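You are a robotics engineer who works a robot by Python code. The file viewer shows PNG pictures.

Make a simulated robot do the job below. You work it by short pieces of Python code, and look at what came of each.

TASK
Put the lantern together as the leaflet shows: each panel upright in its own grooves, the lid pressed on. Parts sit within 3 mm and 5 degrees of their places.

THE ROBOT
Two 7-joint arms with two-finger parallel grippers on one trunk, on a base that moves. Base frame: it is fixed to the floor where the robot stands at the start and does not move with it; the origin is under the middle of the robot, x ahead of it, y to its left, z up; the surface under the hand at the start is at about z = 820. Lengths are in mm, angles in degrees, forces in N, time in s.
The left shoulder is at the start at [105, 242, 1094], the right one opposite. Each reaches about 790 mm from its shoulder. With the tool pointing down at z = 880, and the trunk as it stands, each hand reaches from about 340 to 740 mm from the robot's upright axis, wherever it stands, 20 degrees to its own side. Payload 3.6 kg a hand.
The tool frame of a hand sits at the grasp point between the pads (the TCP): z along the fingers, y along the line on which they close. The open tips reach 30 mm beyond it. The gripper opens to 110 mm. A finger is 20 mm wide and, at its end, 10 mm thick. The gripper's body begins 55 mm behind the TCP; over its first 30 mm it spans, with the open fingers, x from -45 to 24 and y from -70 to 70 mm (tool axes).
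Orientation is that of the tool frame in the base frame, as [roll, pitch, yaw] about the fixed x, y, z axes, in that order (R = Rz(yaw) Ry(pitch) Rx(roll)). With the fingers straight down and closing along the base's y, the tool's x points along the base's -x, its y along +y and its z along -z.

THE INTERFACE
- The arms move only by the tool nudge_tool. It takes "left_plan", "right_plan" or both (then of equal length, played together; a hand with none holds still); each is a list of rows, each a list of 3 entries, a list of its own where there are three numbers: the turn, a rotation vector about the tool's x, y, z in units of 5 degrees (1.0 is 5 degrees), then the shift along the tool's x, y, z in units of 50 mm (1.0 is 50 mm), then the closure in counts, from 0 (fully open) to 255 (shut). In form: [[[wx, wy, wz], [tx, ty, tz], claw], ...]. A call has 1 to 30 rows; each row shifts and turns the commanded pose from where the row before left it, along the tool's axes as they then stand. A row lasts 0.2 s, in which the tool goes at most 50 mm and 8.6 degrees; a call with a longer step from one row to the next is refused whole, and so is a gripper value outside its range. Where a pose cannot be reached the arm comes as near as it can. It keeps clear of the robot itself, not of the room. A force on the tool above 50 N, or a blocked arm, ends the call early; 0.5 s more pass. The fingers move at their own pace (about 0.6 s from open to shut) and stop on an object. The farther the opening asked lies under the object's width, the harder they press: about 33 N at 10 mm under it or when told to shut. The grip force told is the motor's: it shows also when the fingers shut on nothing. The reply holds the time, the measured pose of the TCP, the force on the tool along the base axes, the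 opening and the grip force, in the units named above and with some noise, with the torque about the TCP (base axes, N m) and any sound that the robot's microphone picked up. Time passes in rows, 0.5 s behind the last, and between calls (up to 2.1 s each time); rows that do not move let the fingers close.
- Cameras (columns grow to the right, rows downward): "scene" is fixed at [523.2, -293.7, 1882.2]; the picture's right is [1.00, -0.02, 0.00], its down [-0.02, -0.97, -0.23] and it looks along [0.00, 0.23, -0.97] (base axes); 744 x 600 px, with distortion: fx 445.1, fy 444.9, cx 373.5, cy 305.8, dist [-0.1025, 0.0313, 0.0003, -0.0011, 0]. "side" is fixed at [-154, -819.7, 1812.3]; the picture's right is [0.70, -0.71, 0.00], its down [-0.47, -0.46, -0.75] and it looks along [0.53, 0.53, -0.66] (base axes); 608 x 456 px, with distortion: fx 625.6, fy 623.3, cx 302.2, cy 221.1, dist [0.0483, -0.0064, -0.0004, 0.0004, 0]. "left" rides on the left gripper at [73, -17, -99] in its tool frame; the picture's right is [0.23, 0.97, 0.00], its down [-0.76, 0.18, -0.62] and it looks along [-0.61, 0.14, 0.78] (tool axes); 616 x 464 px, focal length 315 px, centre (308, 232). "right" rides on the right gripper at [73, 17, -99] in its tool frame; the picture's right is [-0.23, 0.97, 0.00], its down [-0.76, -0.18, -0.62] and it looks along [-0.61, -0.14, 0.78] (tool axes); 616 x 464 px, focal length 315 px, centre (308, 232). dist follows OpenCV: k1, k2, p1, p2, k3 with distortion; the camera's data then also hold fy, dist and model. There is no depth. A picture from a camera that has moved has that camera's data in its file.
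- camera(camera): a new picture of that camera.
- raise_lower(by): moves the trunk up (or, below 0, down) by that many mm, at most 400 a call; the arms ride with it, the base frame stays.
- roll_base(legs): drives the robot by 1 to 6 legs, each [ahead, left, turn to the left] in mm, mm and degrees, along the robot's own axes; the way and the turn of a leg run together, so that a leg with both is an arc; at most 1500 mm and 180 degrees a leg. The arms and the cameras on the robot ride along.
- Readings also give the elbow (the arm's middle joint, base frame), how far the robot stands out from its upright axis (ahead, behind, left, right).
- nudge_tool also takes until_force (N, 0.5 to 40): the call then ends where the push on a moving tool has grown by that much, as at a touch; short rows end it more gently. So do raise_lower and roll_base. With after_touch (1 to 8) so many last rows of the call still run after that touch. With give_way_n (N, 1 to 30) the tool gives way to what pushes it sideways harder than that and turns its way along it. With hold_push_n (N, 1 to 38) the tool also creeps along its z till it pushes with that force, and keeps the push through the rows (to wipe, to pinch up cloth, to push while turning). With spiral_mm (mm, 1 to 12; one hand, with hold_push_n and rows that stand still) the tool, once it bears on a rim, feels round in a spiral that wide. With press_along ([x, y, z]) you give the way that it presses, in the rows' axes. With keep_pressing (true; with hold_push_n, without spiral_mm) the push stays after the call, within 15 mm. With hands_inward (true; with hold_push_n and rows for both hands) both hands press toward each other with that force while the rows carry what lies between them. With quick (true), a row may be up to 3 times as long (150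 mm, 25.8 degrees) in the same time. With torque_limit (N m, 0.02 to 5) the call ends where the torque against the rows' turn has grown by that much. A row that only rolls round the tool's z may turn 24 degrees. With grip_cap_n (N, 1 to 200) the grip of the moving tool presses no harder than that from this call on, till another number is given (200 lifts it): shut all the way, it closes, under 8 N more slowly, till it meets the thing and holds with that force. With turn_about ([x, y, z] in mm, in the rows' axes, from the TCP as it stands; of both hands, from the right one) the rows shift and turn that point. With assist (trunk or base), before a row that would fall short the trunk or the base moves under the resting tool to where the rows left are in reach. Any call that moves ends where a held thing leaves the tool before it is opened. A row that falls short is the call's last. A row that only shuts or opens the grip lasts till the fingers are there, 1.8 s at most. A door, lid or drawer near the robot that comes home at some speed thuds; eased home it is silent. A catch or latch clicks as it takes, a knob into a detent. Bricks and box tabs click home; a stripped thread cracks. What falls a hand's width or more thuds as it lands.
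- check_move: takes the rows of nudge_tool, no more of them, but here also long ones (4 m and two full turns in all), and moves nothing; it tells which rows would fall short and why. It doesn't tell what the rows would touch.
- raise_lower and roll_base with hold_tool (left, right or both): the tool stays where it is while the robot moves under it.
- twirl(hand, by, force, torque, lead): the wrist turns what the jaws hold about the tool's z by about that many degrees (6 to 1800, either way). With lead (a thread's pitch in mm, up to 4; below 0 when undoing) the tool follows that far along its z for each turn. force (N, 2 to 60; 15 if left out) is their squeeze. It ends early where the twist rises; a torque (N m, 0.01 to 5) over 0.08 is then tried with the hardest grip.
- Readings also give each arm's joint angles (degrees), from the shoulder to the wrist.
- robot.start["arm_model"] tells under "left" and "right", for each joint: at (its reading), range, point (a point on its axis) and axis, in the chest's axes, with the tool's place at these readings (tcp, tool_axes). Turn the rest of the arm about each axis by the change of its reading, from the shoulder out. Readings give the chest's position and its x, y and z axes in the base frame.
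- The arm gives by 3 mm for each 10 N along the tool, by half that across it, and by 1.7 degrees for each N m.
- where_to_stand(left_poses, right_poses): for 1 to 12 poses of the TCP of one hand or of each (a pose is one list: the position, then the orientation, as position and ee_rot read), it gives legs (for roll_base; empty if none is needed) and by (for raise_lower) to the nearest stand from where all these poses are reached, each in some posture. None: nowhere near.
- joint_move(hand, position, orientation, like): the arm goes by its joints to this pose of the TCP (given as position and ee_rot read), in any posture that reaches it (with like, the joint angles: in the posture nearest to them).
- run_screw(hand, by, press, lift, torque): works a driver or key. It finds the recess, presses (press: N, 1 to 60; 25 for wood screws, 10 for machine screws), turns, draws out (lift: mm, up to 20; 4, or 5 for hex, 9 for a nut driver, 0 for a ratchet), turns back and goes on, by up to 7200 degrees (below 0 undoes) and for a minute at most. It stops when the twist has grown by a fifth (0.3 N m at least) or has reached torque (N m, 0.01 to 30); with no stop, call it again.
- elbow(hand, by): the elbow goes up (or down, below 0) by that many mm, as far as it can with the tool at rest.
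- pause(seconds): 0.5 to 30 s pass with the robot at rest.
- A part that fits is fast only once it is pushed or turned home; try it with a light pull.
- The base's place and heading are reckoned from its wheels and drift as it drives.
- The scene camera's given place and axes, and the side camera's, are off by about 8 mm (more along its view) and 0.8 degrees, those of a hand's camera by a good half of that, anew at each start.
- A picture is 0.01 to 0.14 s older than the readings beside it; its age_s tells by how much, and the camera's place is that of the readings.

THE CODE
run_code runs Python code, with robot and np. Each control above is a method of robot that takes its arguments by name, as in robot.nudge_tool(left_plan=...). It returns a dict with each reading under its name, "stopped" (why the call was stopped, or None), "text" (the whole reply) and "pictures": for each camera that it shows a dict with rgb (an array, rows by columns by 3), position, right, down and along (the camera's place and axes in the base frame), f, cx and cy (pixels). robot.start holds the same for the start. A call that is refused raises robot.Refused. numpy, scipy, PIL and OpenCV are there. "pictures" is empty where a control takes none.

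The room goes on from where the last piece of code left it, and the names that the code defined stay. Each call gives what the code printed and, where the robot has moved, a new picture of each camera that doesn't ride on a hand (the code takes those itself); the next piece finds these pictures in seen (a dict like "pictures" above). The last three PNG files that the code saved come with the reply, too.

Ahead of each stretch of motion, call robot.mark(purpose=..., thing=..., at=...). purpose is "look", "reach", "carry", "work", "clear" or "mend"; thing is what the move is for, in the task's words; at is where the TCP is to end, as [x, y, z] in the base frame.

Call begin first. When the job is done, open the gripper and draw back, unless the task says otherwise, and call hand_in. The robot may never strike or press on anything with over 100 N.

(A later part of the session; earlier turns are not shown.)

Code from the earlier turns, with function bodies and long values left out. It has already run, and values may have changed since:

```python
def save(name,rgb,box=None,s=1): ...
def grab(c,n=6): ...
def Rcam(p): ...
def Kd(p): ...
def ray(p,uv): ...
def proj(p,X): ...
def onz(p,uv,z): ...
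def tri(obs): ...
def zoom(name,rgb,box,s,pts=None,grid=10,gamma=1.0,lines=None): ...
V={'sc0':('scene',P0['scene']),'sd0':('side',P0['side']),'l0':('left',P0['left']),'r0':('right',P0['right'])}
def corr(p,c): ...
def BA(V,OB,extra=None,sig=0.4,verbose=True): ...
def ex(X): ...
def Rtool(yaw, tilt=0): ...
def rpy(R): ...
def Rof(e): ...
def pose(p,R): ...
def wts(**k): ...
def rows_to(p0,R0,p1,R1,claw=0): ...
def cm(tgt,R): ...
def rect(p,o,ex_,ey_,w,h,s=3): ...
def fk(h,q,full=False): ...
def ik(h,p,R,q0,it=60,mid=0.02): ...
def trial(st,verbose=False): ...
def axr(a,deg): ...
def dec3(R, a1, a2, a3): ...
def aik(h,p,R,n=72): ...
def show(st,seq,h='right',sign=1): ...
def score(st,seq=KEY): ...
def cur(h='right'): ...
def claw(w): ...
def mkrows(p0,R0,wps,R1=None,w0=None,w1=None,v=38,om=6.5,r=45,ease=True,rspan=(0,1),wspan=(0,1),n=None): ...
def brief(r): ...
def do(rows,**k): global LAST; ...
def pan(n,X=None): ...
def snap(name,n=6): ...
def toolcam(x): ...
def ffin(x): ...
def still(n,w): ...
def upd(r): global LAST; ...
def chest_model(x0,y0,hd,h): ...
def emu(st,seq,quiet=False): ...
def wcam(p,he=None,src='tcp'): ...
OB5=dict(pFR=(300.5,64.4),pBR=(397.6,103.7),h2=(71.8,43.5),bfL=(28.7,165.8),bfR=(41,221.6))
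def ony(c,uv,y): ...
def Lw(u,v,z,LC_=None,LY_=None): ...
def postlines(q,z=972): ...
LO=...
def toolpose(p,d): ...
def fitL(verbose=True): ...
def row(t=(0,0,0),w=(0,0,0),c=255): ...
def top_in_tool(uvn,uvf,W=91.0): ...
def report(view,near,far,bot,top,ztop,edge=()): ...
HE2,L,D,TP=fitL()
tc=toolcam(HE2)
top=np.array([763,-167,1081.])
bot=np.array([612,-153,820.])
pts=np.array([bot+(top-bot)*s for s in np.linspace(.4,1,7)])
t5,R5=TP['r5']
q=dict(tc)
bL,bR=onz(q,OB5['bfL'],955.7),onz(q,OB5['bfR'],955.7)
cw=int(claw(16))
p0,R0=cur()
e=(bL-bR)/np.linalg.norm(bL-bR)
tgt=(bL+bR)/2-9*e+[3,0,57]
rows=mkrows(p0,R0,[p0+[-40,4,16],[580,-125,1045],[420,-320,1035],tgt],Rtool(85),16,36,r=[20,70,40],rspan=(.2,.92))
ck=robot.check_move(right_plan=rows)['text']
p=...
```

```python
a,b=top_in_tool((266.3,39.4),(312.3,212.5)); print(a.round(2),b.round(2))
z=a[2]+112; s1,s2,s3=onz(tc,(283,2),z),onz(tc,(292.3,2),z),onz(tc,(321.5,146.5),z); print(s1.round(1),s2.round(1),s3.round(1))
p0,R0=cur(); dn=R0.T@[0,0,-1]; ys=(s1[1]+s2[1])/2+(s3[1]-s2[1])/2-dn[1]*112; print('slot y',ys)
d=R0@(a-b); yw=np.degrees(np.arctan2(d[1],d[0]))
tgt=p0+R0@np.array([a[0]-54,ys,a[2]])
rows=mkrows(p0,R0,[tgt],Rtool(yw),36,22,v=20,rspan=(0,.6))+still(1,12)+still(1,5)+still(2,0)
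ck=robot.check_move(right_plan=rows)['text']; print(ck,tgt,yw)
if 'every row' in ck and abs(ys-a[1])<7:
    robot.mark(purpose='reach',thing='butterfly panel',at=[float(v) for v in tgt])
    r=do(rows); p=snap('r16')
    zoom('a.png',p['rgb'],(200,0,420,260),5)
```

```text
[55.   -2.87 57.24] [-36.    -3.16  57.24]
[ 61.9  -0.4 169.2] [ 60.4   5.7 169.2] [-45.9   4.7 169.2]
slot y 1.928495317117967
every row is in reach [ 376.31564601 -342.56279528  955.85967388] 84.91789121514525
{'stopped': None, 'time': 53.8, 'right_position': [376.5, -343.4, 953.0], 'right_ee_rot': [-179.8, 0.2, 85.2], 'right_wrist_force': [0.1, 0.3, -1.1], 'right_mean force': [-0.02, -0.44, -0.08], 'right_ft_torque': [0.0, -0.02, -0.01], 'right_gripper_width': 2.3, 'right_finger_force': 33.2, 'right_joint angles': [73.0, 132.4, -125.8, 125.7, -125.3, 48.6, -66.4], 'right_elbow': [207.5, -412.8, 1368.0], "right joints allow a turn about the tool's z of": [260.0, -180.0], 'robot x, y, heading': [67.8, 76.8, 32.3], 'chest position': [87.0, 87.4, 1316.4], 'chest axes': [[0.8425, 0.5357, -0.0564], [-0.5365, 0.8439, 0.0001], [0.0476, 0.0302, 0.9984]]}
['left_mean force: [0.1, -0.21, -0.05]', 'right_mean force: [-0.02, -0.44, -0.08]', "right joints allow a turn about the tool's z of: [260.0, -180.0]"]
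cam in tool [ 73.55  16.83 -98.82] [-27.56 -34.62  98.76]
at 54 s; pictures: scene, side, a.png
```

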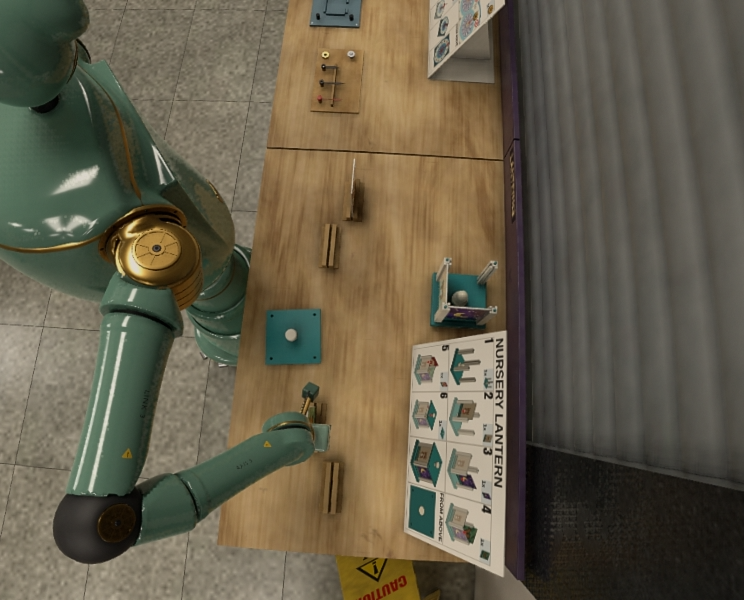

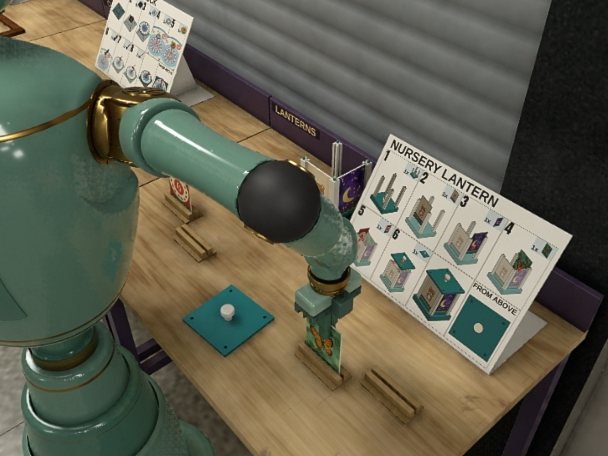

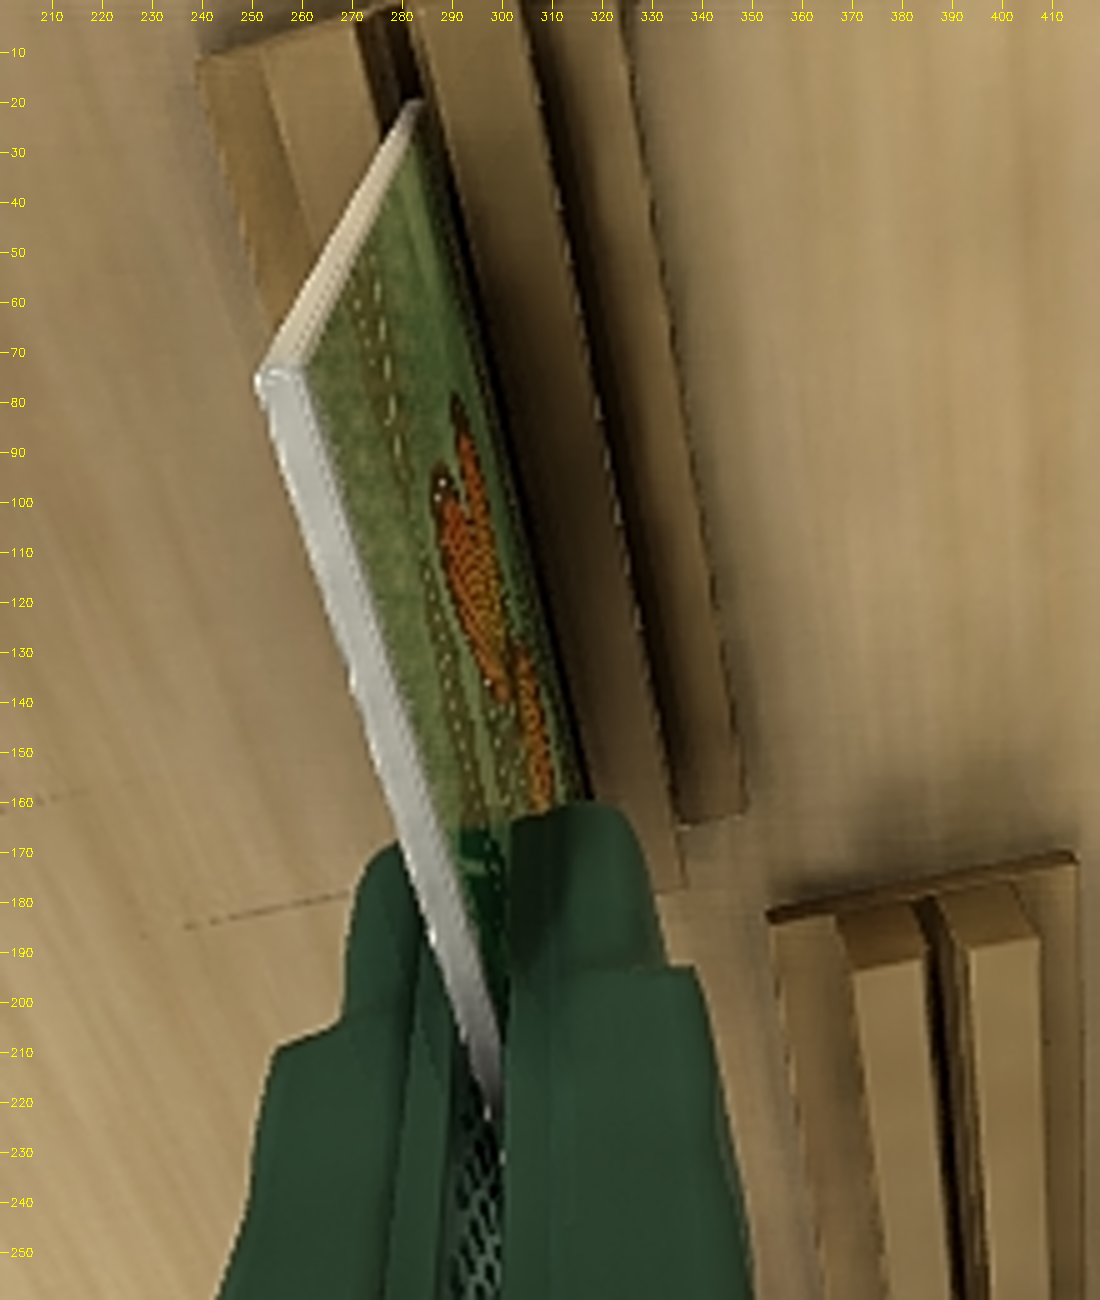

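```python
LC=np.r_[L[:2],0]; LY=L[2]
p0,R0=cur(); tgt=Lw(50.2,-9,1118)
lift=[row((0,0,-5)),row((0,0,-12)),row((0,0,-18))]
p1=p0+R0@np.array([0,0,-35.])
rows=lift+mkrows(p1,R0,[p1+[8,4,32],[610,-110,1148],tgt+[0,0,28],tgt],Rtool(LY+90),0,0,v=32,r=[30,100,28],rspan=(.08,.85))
ck=robot.check_move(right_plan=rows)['text']; print(len(rows),ck)
if 'every row' in ck:
    robot.mark(purpose='carry',thing='butterfly panel',at=[float(v) for v in Lw(50.2,-9,973)])
    r=do(rows); p=snap('r17'); print(tgt)
    HE=HE2.copy(); q=wcam(p)
    zoom('a.png',p['rgb'],(130,0,370,220),6,grid=10,lines=postlines(q,974))
    zoom('b.png',p['rgb'],(245,0,325,80),14,grid=5)
    zoom('c.png',p['rgb'],(280,85,350,175),12,grid=5)
```

```text
23 every row is in reach
{'stopped': None, 'time': 58.8, 'right_position': [775.3, -63.0, 1121.7], 'right_ee_rot': [179.6, 0.1, 84.1], 'right_wrist_force': [0.2, 0.0, -0.8], 'right_ft_torque': [0.0, -0.02, 0.02], 'right_gripper_width': 2.3, 'right_finger_force': 33.5, 'right_joint angles': [79.2, 56.2, -64.6, 62.5, -145.1, 121.2, -89.7], 'right_elbow': [525.5, -210.7, 1275.3], "right joints allow a turn about the tool's z of": [270.0, -90.0], 'robot x, y, heading': [67.8, 76.8, 32.3], 'chest position': [86.6, 87.1, 1314.9], 'chest axes': [[0.8425, 0.5356, -0.0579], [-0.5365, 0.8439, 0.0001], [0.0489, 0.031, 0.9983]]}
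["right joints allow a turn about the tool's z of: [270.0, -90.0]"]
cam in tool [ 73.59  17.91 -99.61] [-27.23 -34.62  98.77]
[ 776.13571874  -60.38964017 1118.        ]
at 59 s; pictures: scene, side, a.png, b.png, c.png
```

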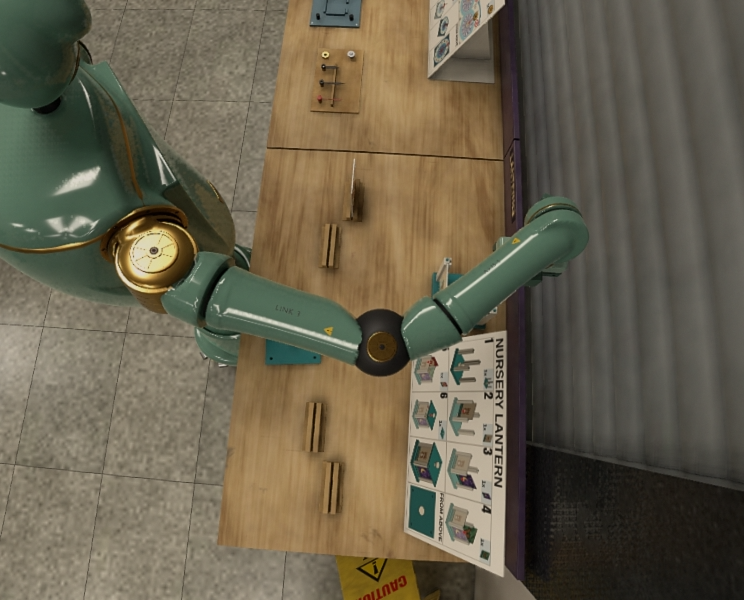

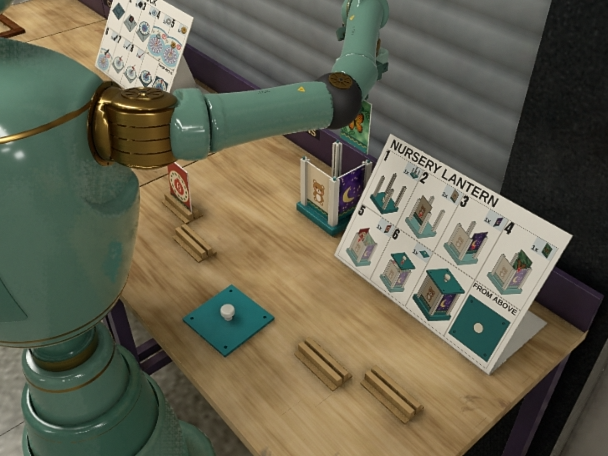

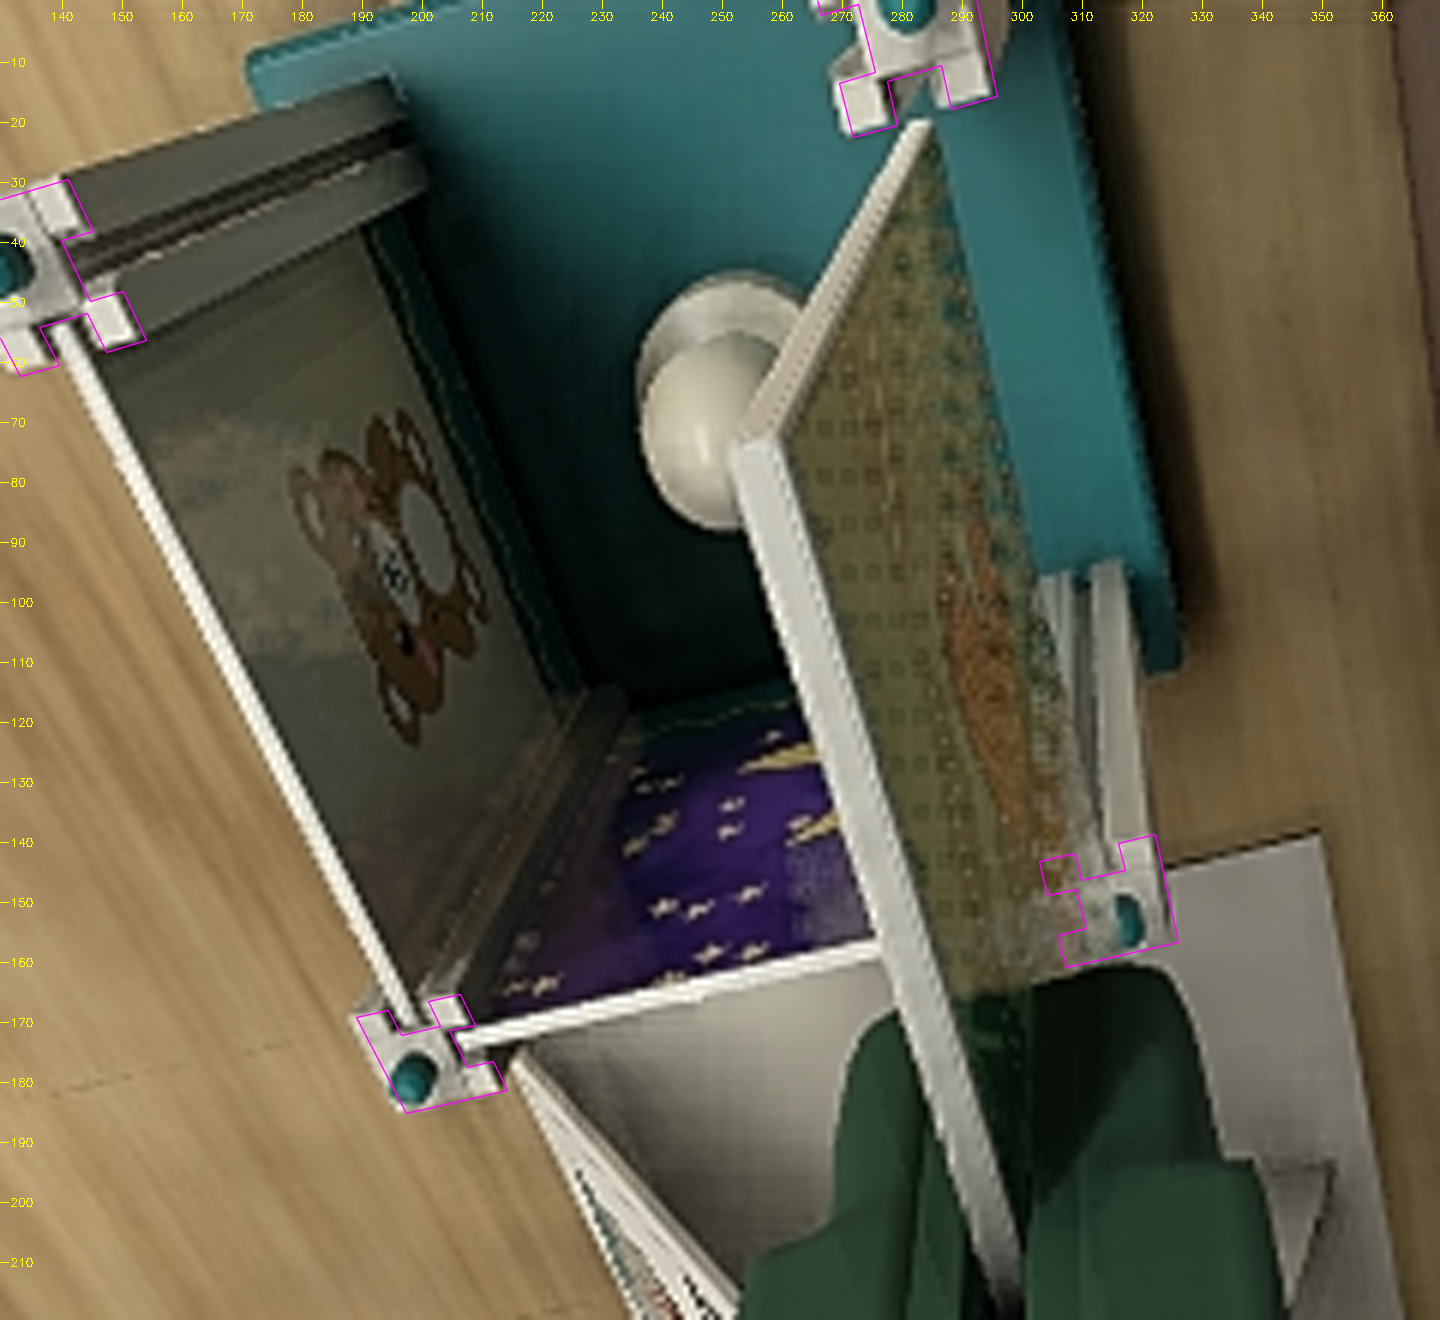

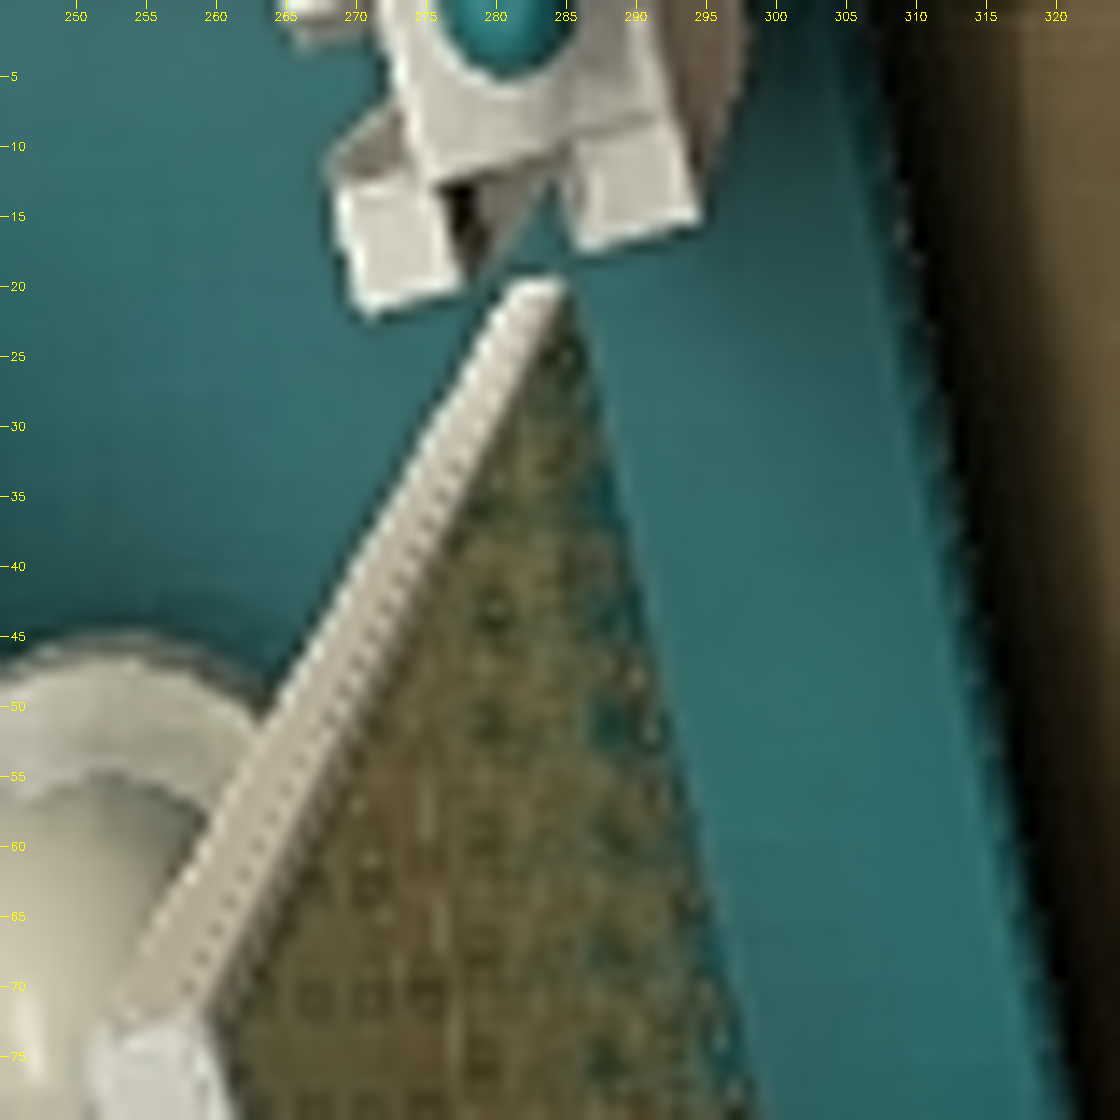

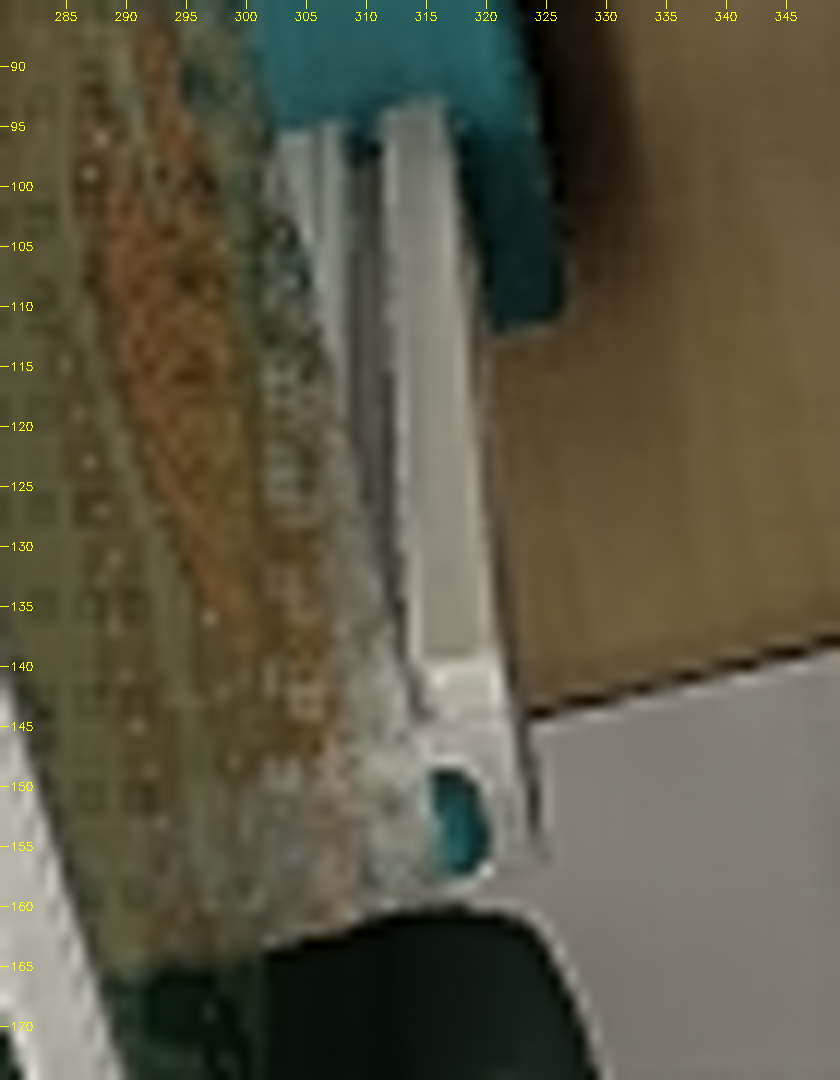

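```python
p2=grab('right',6); print(p2['position'],p['position'],np.abs(p2['rgb']-p['rgb'])[:200,250:330].mean())
zoom('a.png',p['rgb'],(110,20,170,72),18,grid=5)
zoom('b.png',p['rgb'],(180,155,225,192),22,grid=5)
```

```text
[ 800.     8.6 1221.3] [ 800.     8.6 1221.3] 0.5064375
at 59 s; pictures: a.png, b.png
```

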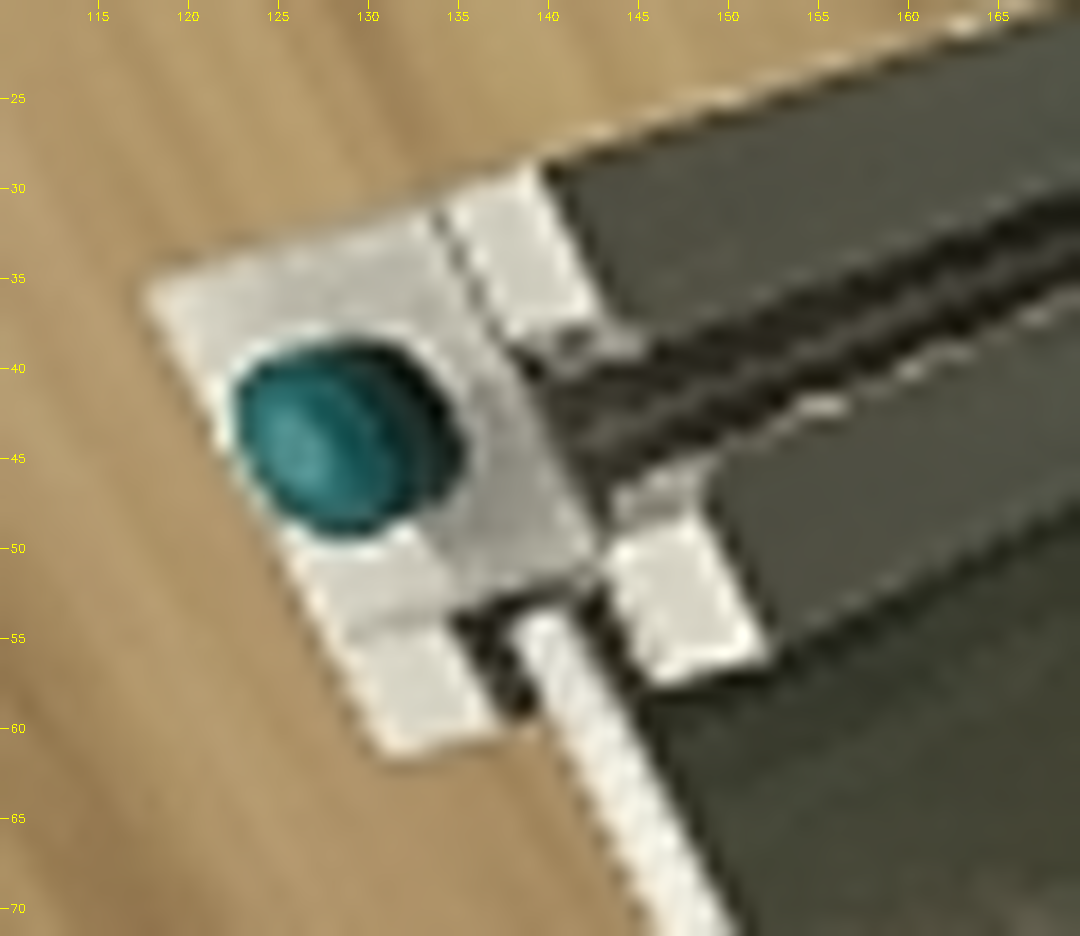

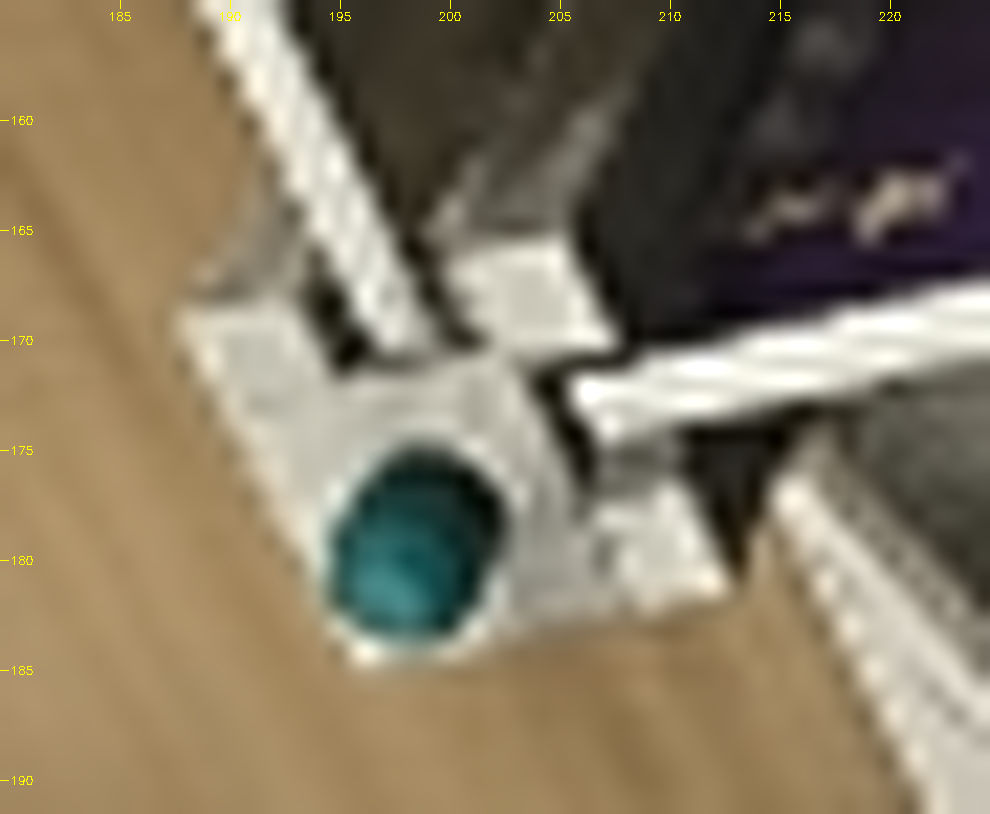

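```python
LO['r17']=[(1,'i',1,'i','T',(270.7,22.5)),(1,'l',1,'i','T',(277.8,20.3)),(1,'h',1,'i','T',(286.6,17.8)),(1,'o',1,'i','T',(294.7,15.3)),(1,'i',1,'l','T',(268,13.3)),(1,'l',1,'g','T',(276,12.8)),
(1,'o',-1,'i','T',(321,138.7)),(1,'h',-1,'i','T',(314.8,140)),(1,'o',-1,'i','B',(316.5,92.3)),(1,'i',-1,'i','B',(302.5,95.3)),(1,'o',-1,'o','T',(324.7,156.5)),
(-1,'p',1,'p','P',(129,43.8)),(-1,'o',1,'o','T',(117.2,35.5)),(-1,'i',1,'o','T',(139.3,28.6)),(-1,'i',1,'i','T',(152.5,56.3)),(-1,'o',1,'i','T',(131,62.2)),(-1,'l',1,'i','T',(146,58.2)),(-1,'h',1,'i','T',(138,60.4)),(-1,'i',1,'o','B',(194.5,12)),
(-1,'p',-1,'p','P',(198.4,179.2)),(-1,'o',-1,'i','T',(187.3,168.7)),(-1,'o',-1,'o','T',(195.7,185.2)),(-1,'i',-1,'o','T',(213,181.6)),(-1,'i',-1,'i','T',(205.3,165)),(-1,'i',-1,'l','T',(207.8,170.3))]
HE2,L,D,TP=fitL(); tc=toolcam(HE2); m=(D['l']+D['h'])/2; g=D['g']
G=report('r17',(m,g),(m,-g),(283,19.3),(256,72.6),-1,[(285.2,19.2),(293.3,53),(298.7,77),(302.5,94)])
```

```text
rms 0.71 HE [ -0.28   0.22  -0.18  70.71  18.15 -95.8    9.6   29.99   1.03] [0.09 0.1  0.07 0.31 0.26 0.62]
L [726.67 -46.35  -5.6 ] {'o': np.float64(58.27), 'i': np.float64(41.98), 'l': np.float64(47.0), 'h': np.float64(53.25), 'g': np.float64(46.17), 'p': np.float64(52.09), 'T': np.float64(974.48), 'B': np.float64(843.31), 'P': np.float64(977.5)}
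r6 [-1.01 -0.46  0.36 -0.07  0.01  0.09]
r5 [-0.09  0.11 -0.14 -0.06 -0.06 -0.04]
r11 [ 0.07  0.92 -0.2  -0.04 -0.05  0.01]
r12 [ 0.2   0.02 -0.27  0.09  0.09 -0.01]
r17 [ 0.7  -0.47  0.1   0.03 -0.04 -0.04]
groove near [ 58.42  -1.81 147.59] far [-33.91  -1.41 147.75] dir [  0.22  -0.65 130.  ]
panel bottom [5.528e+01 7.000e-02 1.290e+02] top [ 5.412e+01 -2.000e-02 -1.000e+00] dir [1.16e+00 9.00e-02 1.30e+02] edge [array([ 55.03,   1.36, 129.  ]), array([ 36.81,   1.59, 129.  ]), array([ 22.55,   1.55, 129.  ]), array([ 11.67,   1.51, 129.  ])]
at 59 s; pictures: none, as the robot has not moved
```

```python
rows=[row((1.3,-0.45,4),(0.13,-0.16,0)),row((1.2,-0.4,4.5),(0.12,-0.15,0)),row((0.8,-0.25,4.5),(0.08,-0.1,0))]
r=do(rows,until_force=4); p=snap('r18')
zoom('a.png',p['rgb'],(260,0,310,45),24,grid=5)
zoom('b.png',p['rgb'],(100,0,350,200),6,grid=10)
```

```text
{'stopped': None, 'time': 59.9, 'right_position': [777.0, -60.3, 1109.0], 'right_ee_rot': [-179.9, 0.2, 84.0], 'right_wrist_force': [-0.3, -0.7, 0.4], 'right_ft_torque': [-0.01, 0.03, 0.02], 'right_gripper_width': 2.3, 'right_finger_force': 33.1, 'right_joint angles': [77.7, 55.3, -64.4, 61.3, -144.5, 119.6, -89.0], 'right_elbow': [527.5, -205.9, 1272.7], "right joints allow a turn about the tool's z of": [270.0, -90.0], 'robot x, y, heading': [67.8, 76.8, 32.3], 'chest position': [86.6, 87.1, 1314.9], 'chest axes': [[0.8425, 0.5356, -0.0579], [-0.5365, 0.8439, 0.0001], [0.0489, 0.031, 0.9983]]}
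["right joints allow a turn about the tool's z of: [270.0, -90.0]"]
cam in tool [ 74.06  16.04 -97.99] [-27.25 -34.47  98.76]
at 60 s; pictures: scene, side, a.png, b.png
```

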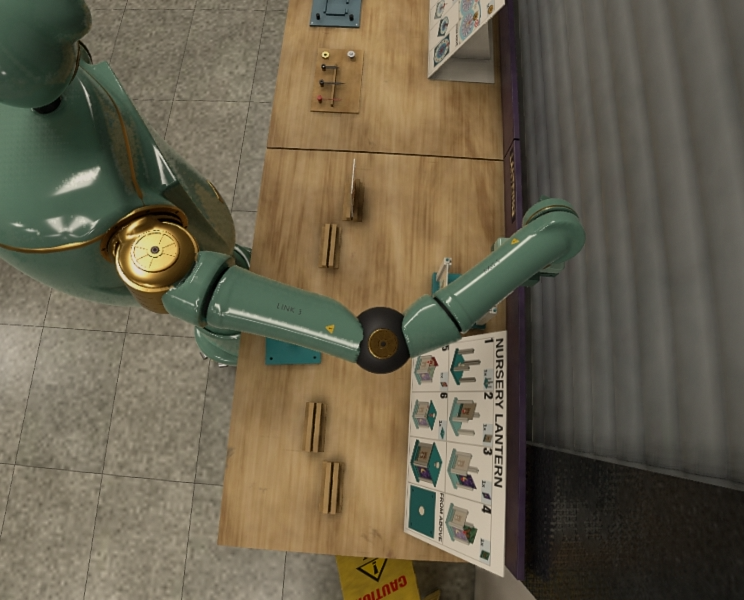

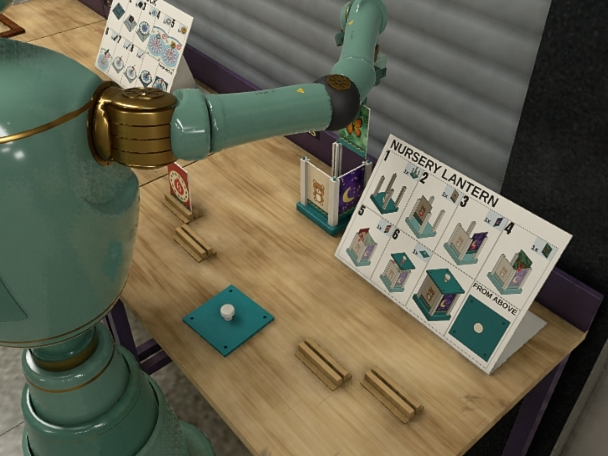

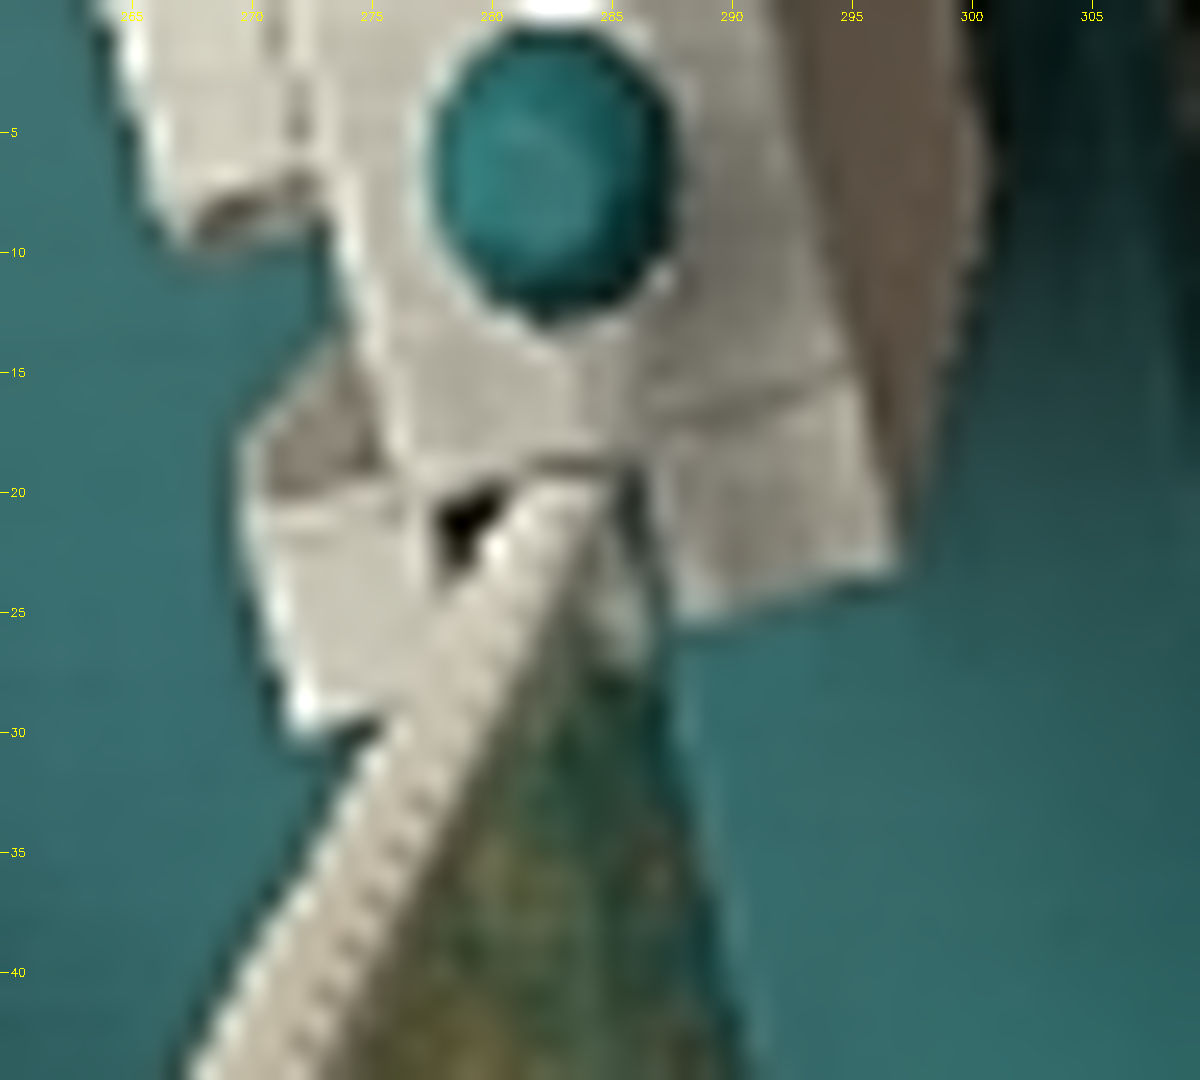

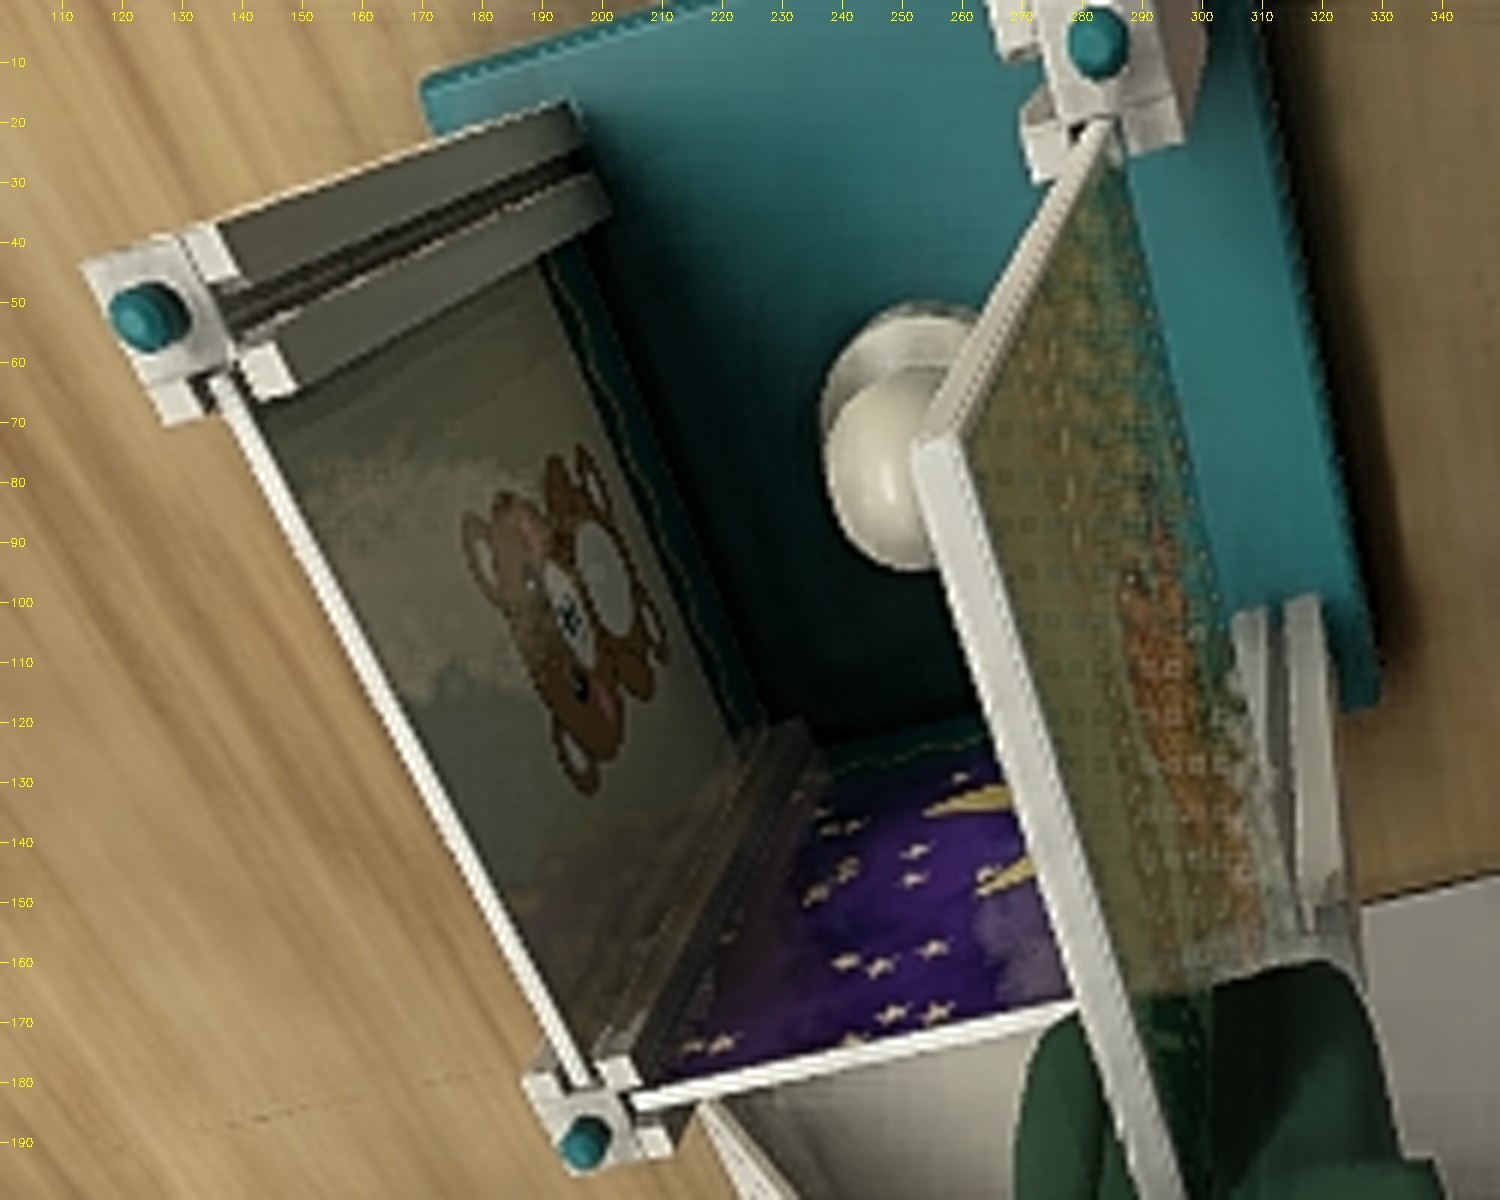

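```python
LO['r18']=[(1,'p',1,'p','P',(282.7,6.7)),(1,'i',1,'i','T',(271.7,30.4)),(1,'h',1,'i','T',(288,25.7)),(1,'o',1,'i','T',(297.1,23.3)),(1,'i',1,'l','T',(269.5,20.8)),(1,'l',1,'g','T',(277.3,20.1)),(1,'o',1,'g','T',(295,14.8)),
(1,'o',-1,'i','B',(319.5,98.5)),(1,'i',-1,'i','B',(305,101.8)),
(-1,'p',1,'p','P',(124.5,52.3)),(-1,'o',1,'o','T',(112.7,43.6)),(-1,'i',1,'o','T',(135.5,36.5)),(-1,'i',1,'i','T',(149.5,64.8)),(-1,'o',1,'i','T',(127.3,70.8)),(-1,'i',1,'o','B',(194.5,16.3)),
(-1,'p',-1,'p','P',(197.5,189.8)),(-1,'o',-1,'i','T',(186.3,178.8)),(-1,'i',-1,'o','T',(212.5,191.8)),(-1,'i',-1,'i','T',(204.6,175.2))]
HE2,L,D,TP=fitL(); tc=toolcam(HE2); m=(D['l']+D['h'])/2; g=D['g']
G=report('r18',(m,g),(m,-g),(283,19.3),(256,72.6),-1)
print(onz(tc,(283,18.4),G[0][2]))
```

```text
rms 0.7 HE [ -0.28   0.21  -0.19  70.7   18.2  -95.79   9.6   29.99   1.03] [0.08 0.09 0.07 0.29 0.25 0.61]
L [726.63 -46.25  -5.61] {'o': np.float64(58.24), 'i': np.float64(41.96), 'l': np.float64(46.98), 'h': np.float64(53.2), 'g': np.float64(46.18), 'p': np.float64(52.1), 'T': np.float64(974.54), 'B': np.float64(843.51), 'P': np.float64(977.51)}
r6 [-1.05 -0.36  0.33 -0.09  0.    0.1 ]
r5 [-0.1   0.2  -0.2  -0.08 -0.06 -0.03]
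r11 [ 0.03  1.03 -0.25 -0.06 -0.06  0.02]
r12 [ 0.15  0.11 -0.31  0.07  0.08  0.  ]
r17 [ 0.63 -0.39  0.04  0.01 -0.05 -0.03]
r18 [ 0.15 -0.39  0.23  0.08  0.03 -0.07]
groove near [ 55.3   -0.71 134.1 ] far [-37.06  -0.26 134.24] dir [  0.2    0.51 130.  ]
panel bottom [5.528e+01 4.000e-02 1.290e+02] top [54.11 -0.   -1.  ] dir [1.17e+00 5.00e-02 1.30e+02] edge []
[ 55.36853382  -0.24453656 134.09884154]
at 60 s; pictures: none, as the robot has not moved
```

```python
rows=[row((-0.35,-0.45,1.5),(0,-0.1,0)),row((0,0,2.5)),row((0.01,0.01,3))]+[row((0.012,0.012,4))]*3
r=do(rows,until_force=4); p=snap('r19')
zoom('a.png',p['rgb'],(100,0,350,220),6,grid=10)
```

```text
{'stopped': None, 'time': 61.5, 'right_position': [775.4, -58.5, 1089.0], 'right_ee_rot': [-179.8, 0.6, 84.1], 'right_wrist_force': [-0.8, -0.4, -1.6], 'right_ft_torque': [0.01, -0.01, -0.01], 'right_gripper_width': 2.3, 'right_finger_force': 32.6, 'right_joint angles': [75.4, 54.7, -64.0, 60.9, -144.0, 117.1, -87.6], 'right_elbow': [530.9, -205.1, 1264.5], "right joints allow a turn about the tool's z of": [270.0, -90.0], 'robot x, y, heading': [67.8, 76.8, 32.3], 'chest position': [86.7, 87.2, 1314.8], 'chest axes': [[0.8425, 0.5356, -0.0579], [-0.5365, 0.8439, 0.0001], [0.0489, 0.031, 0.9983]]}
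["right joints allow a turn about the tool's z of: [270.0, -90.0]"]
cam in tool [ 72.26  18.12 -98.73] [-27.37 -34.57  98.78]
at 62 s; pictures: scene, side, a.png
```

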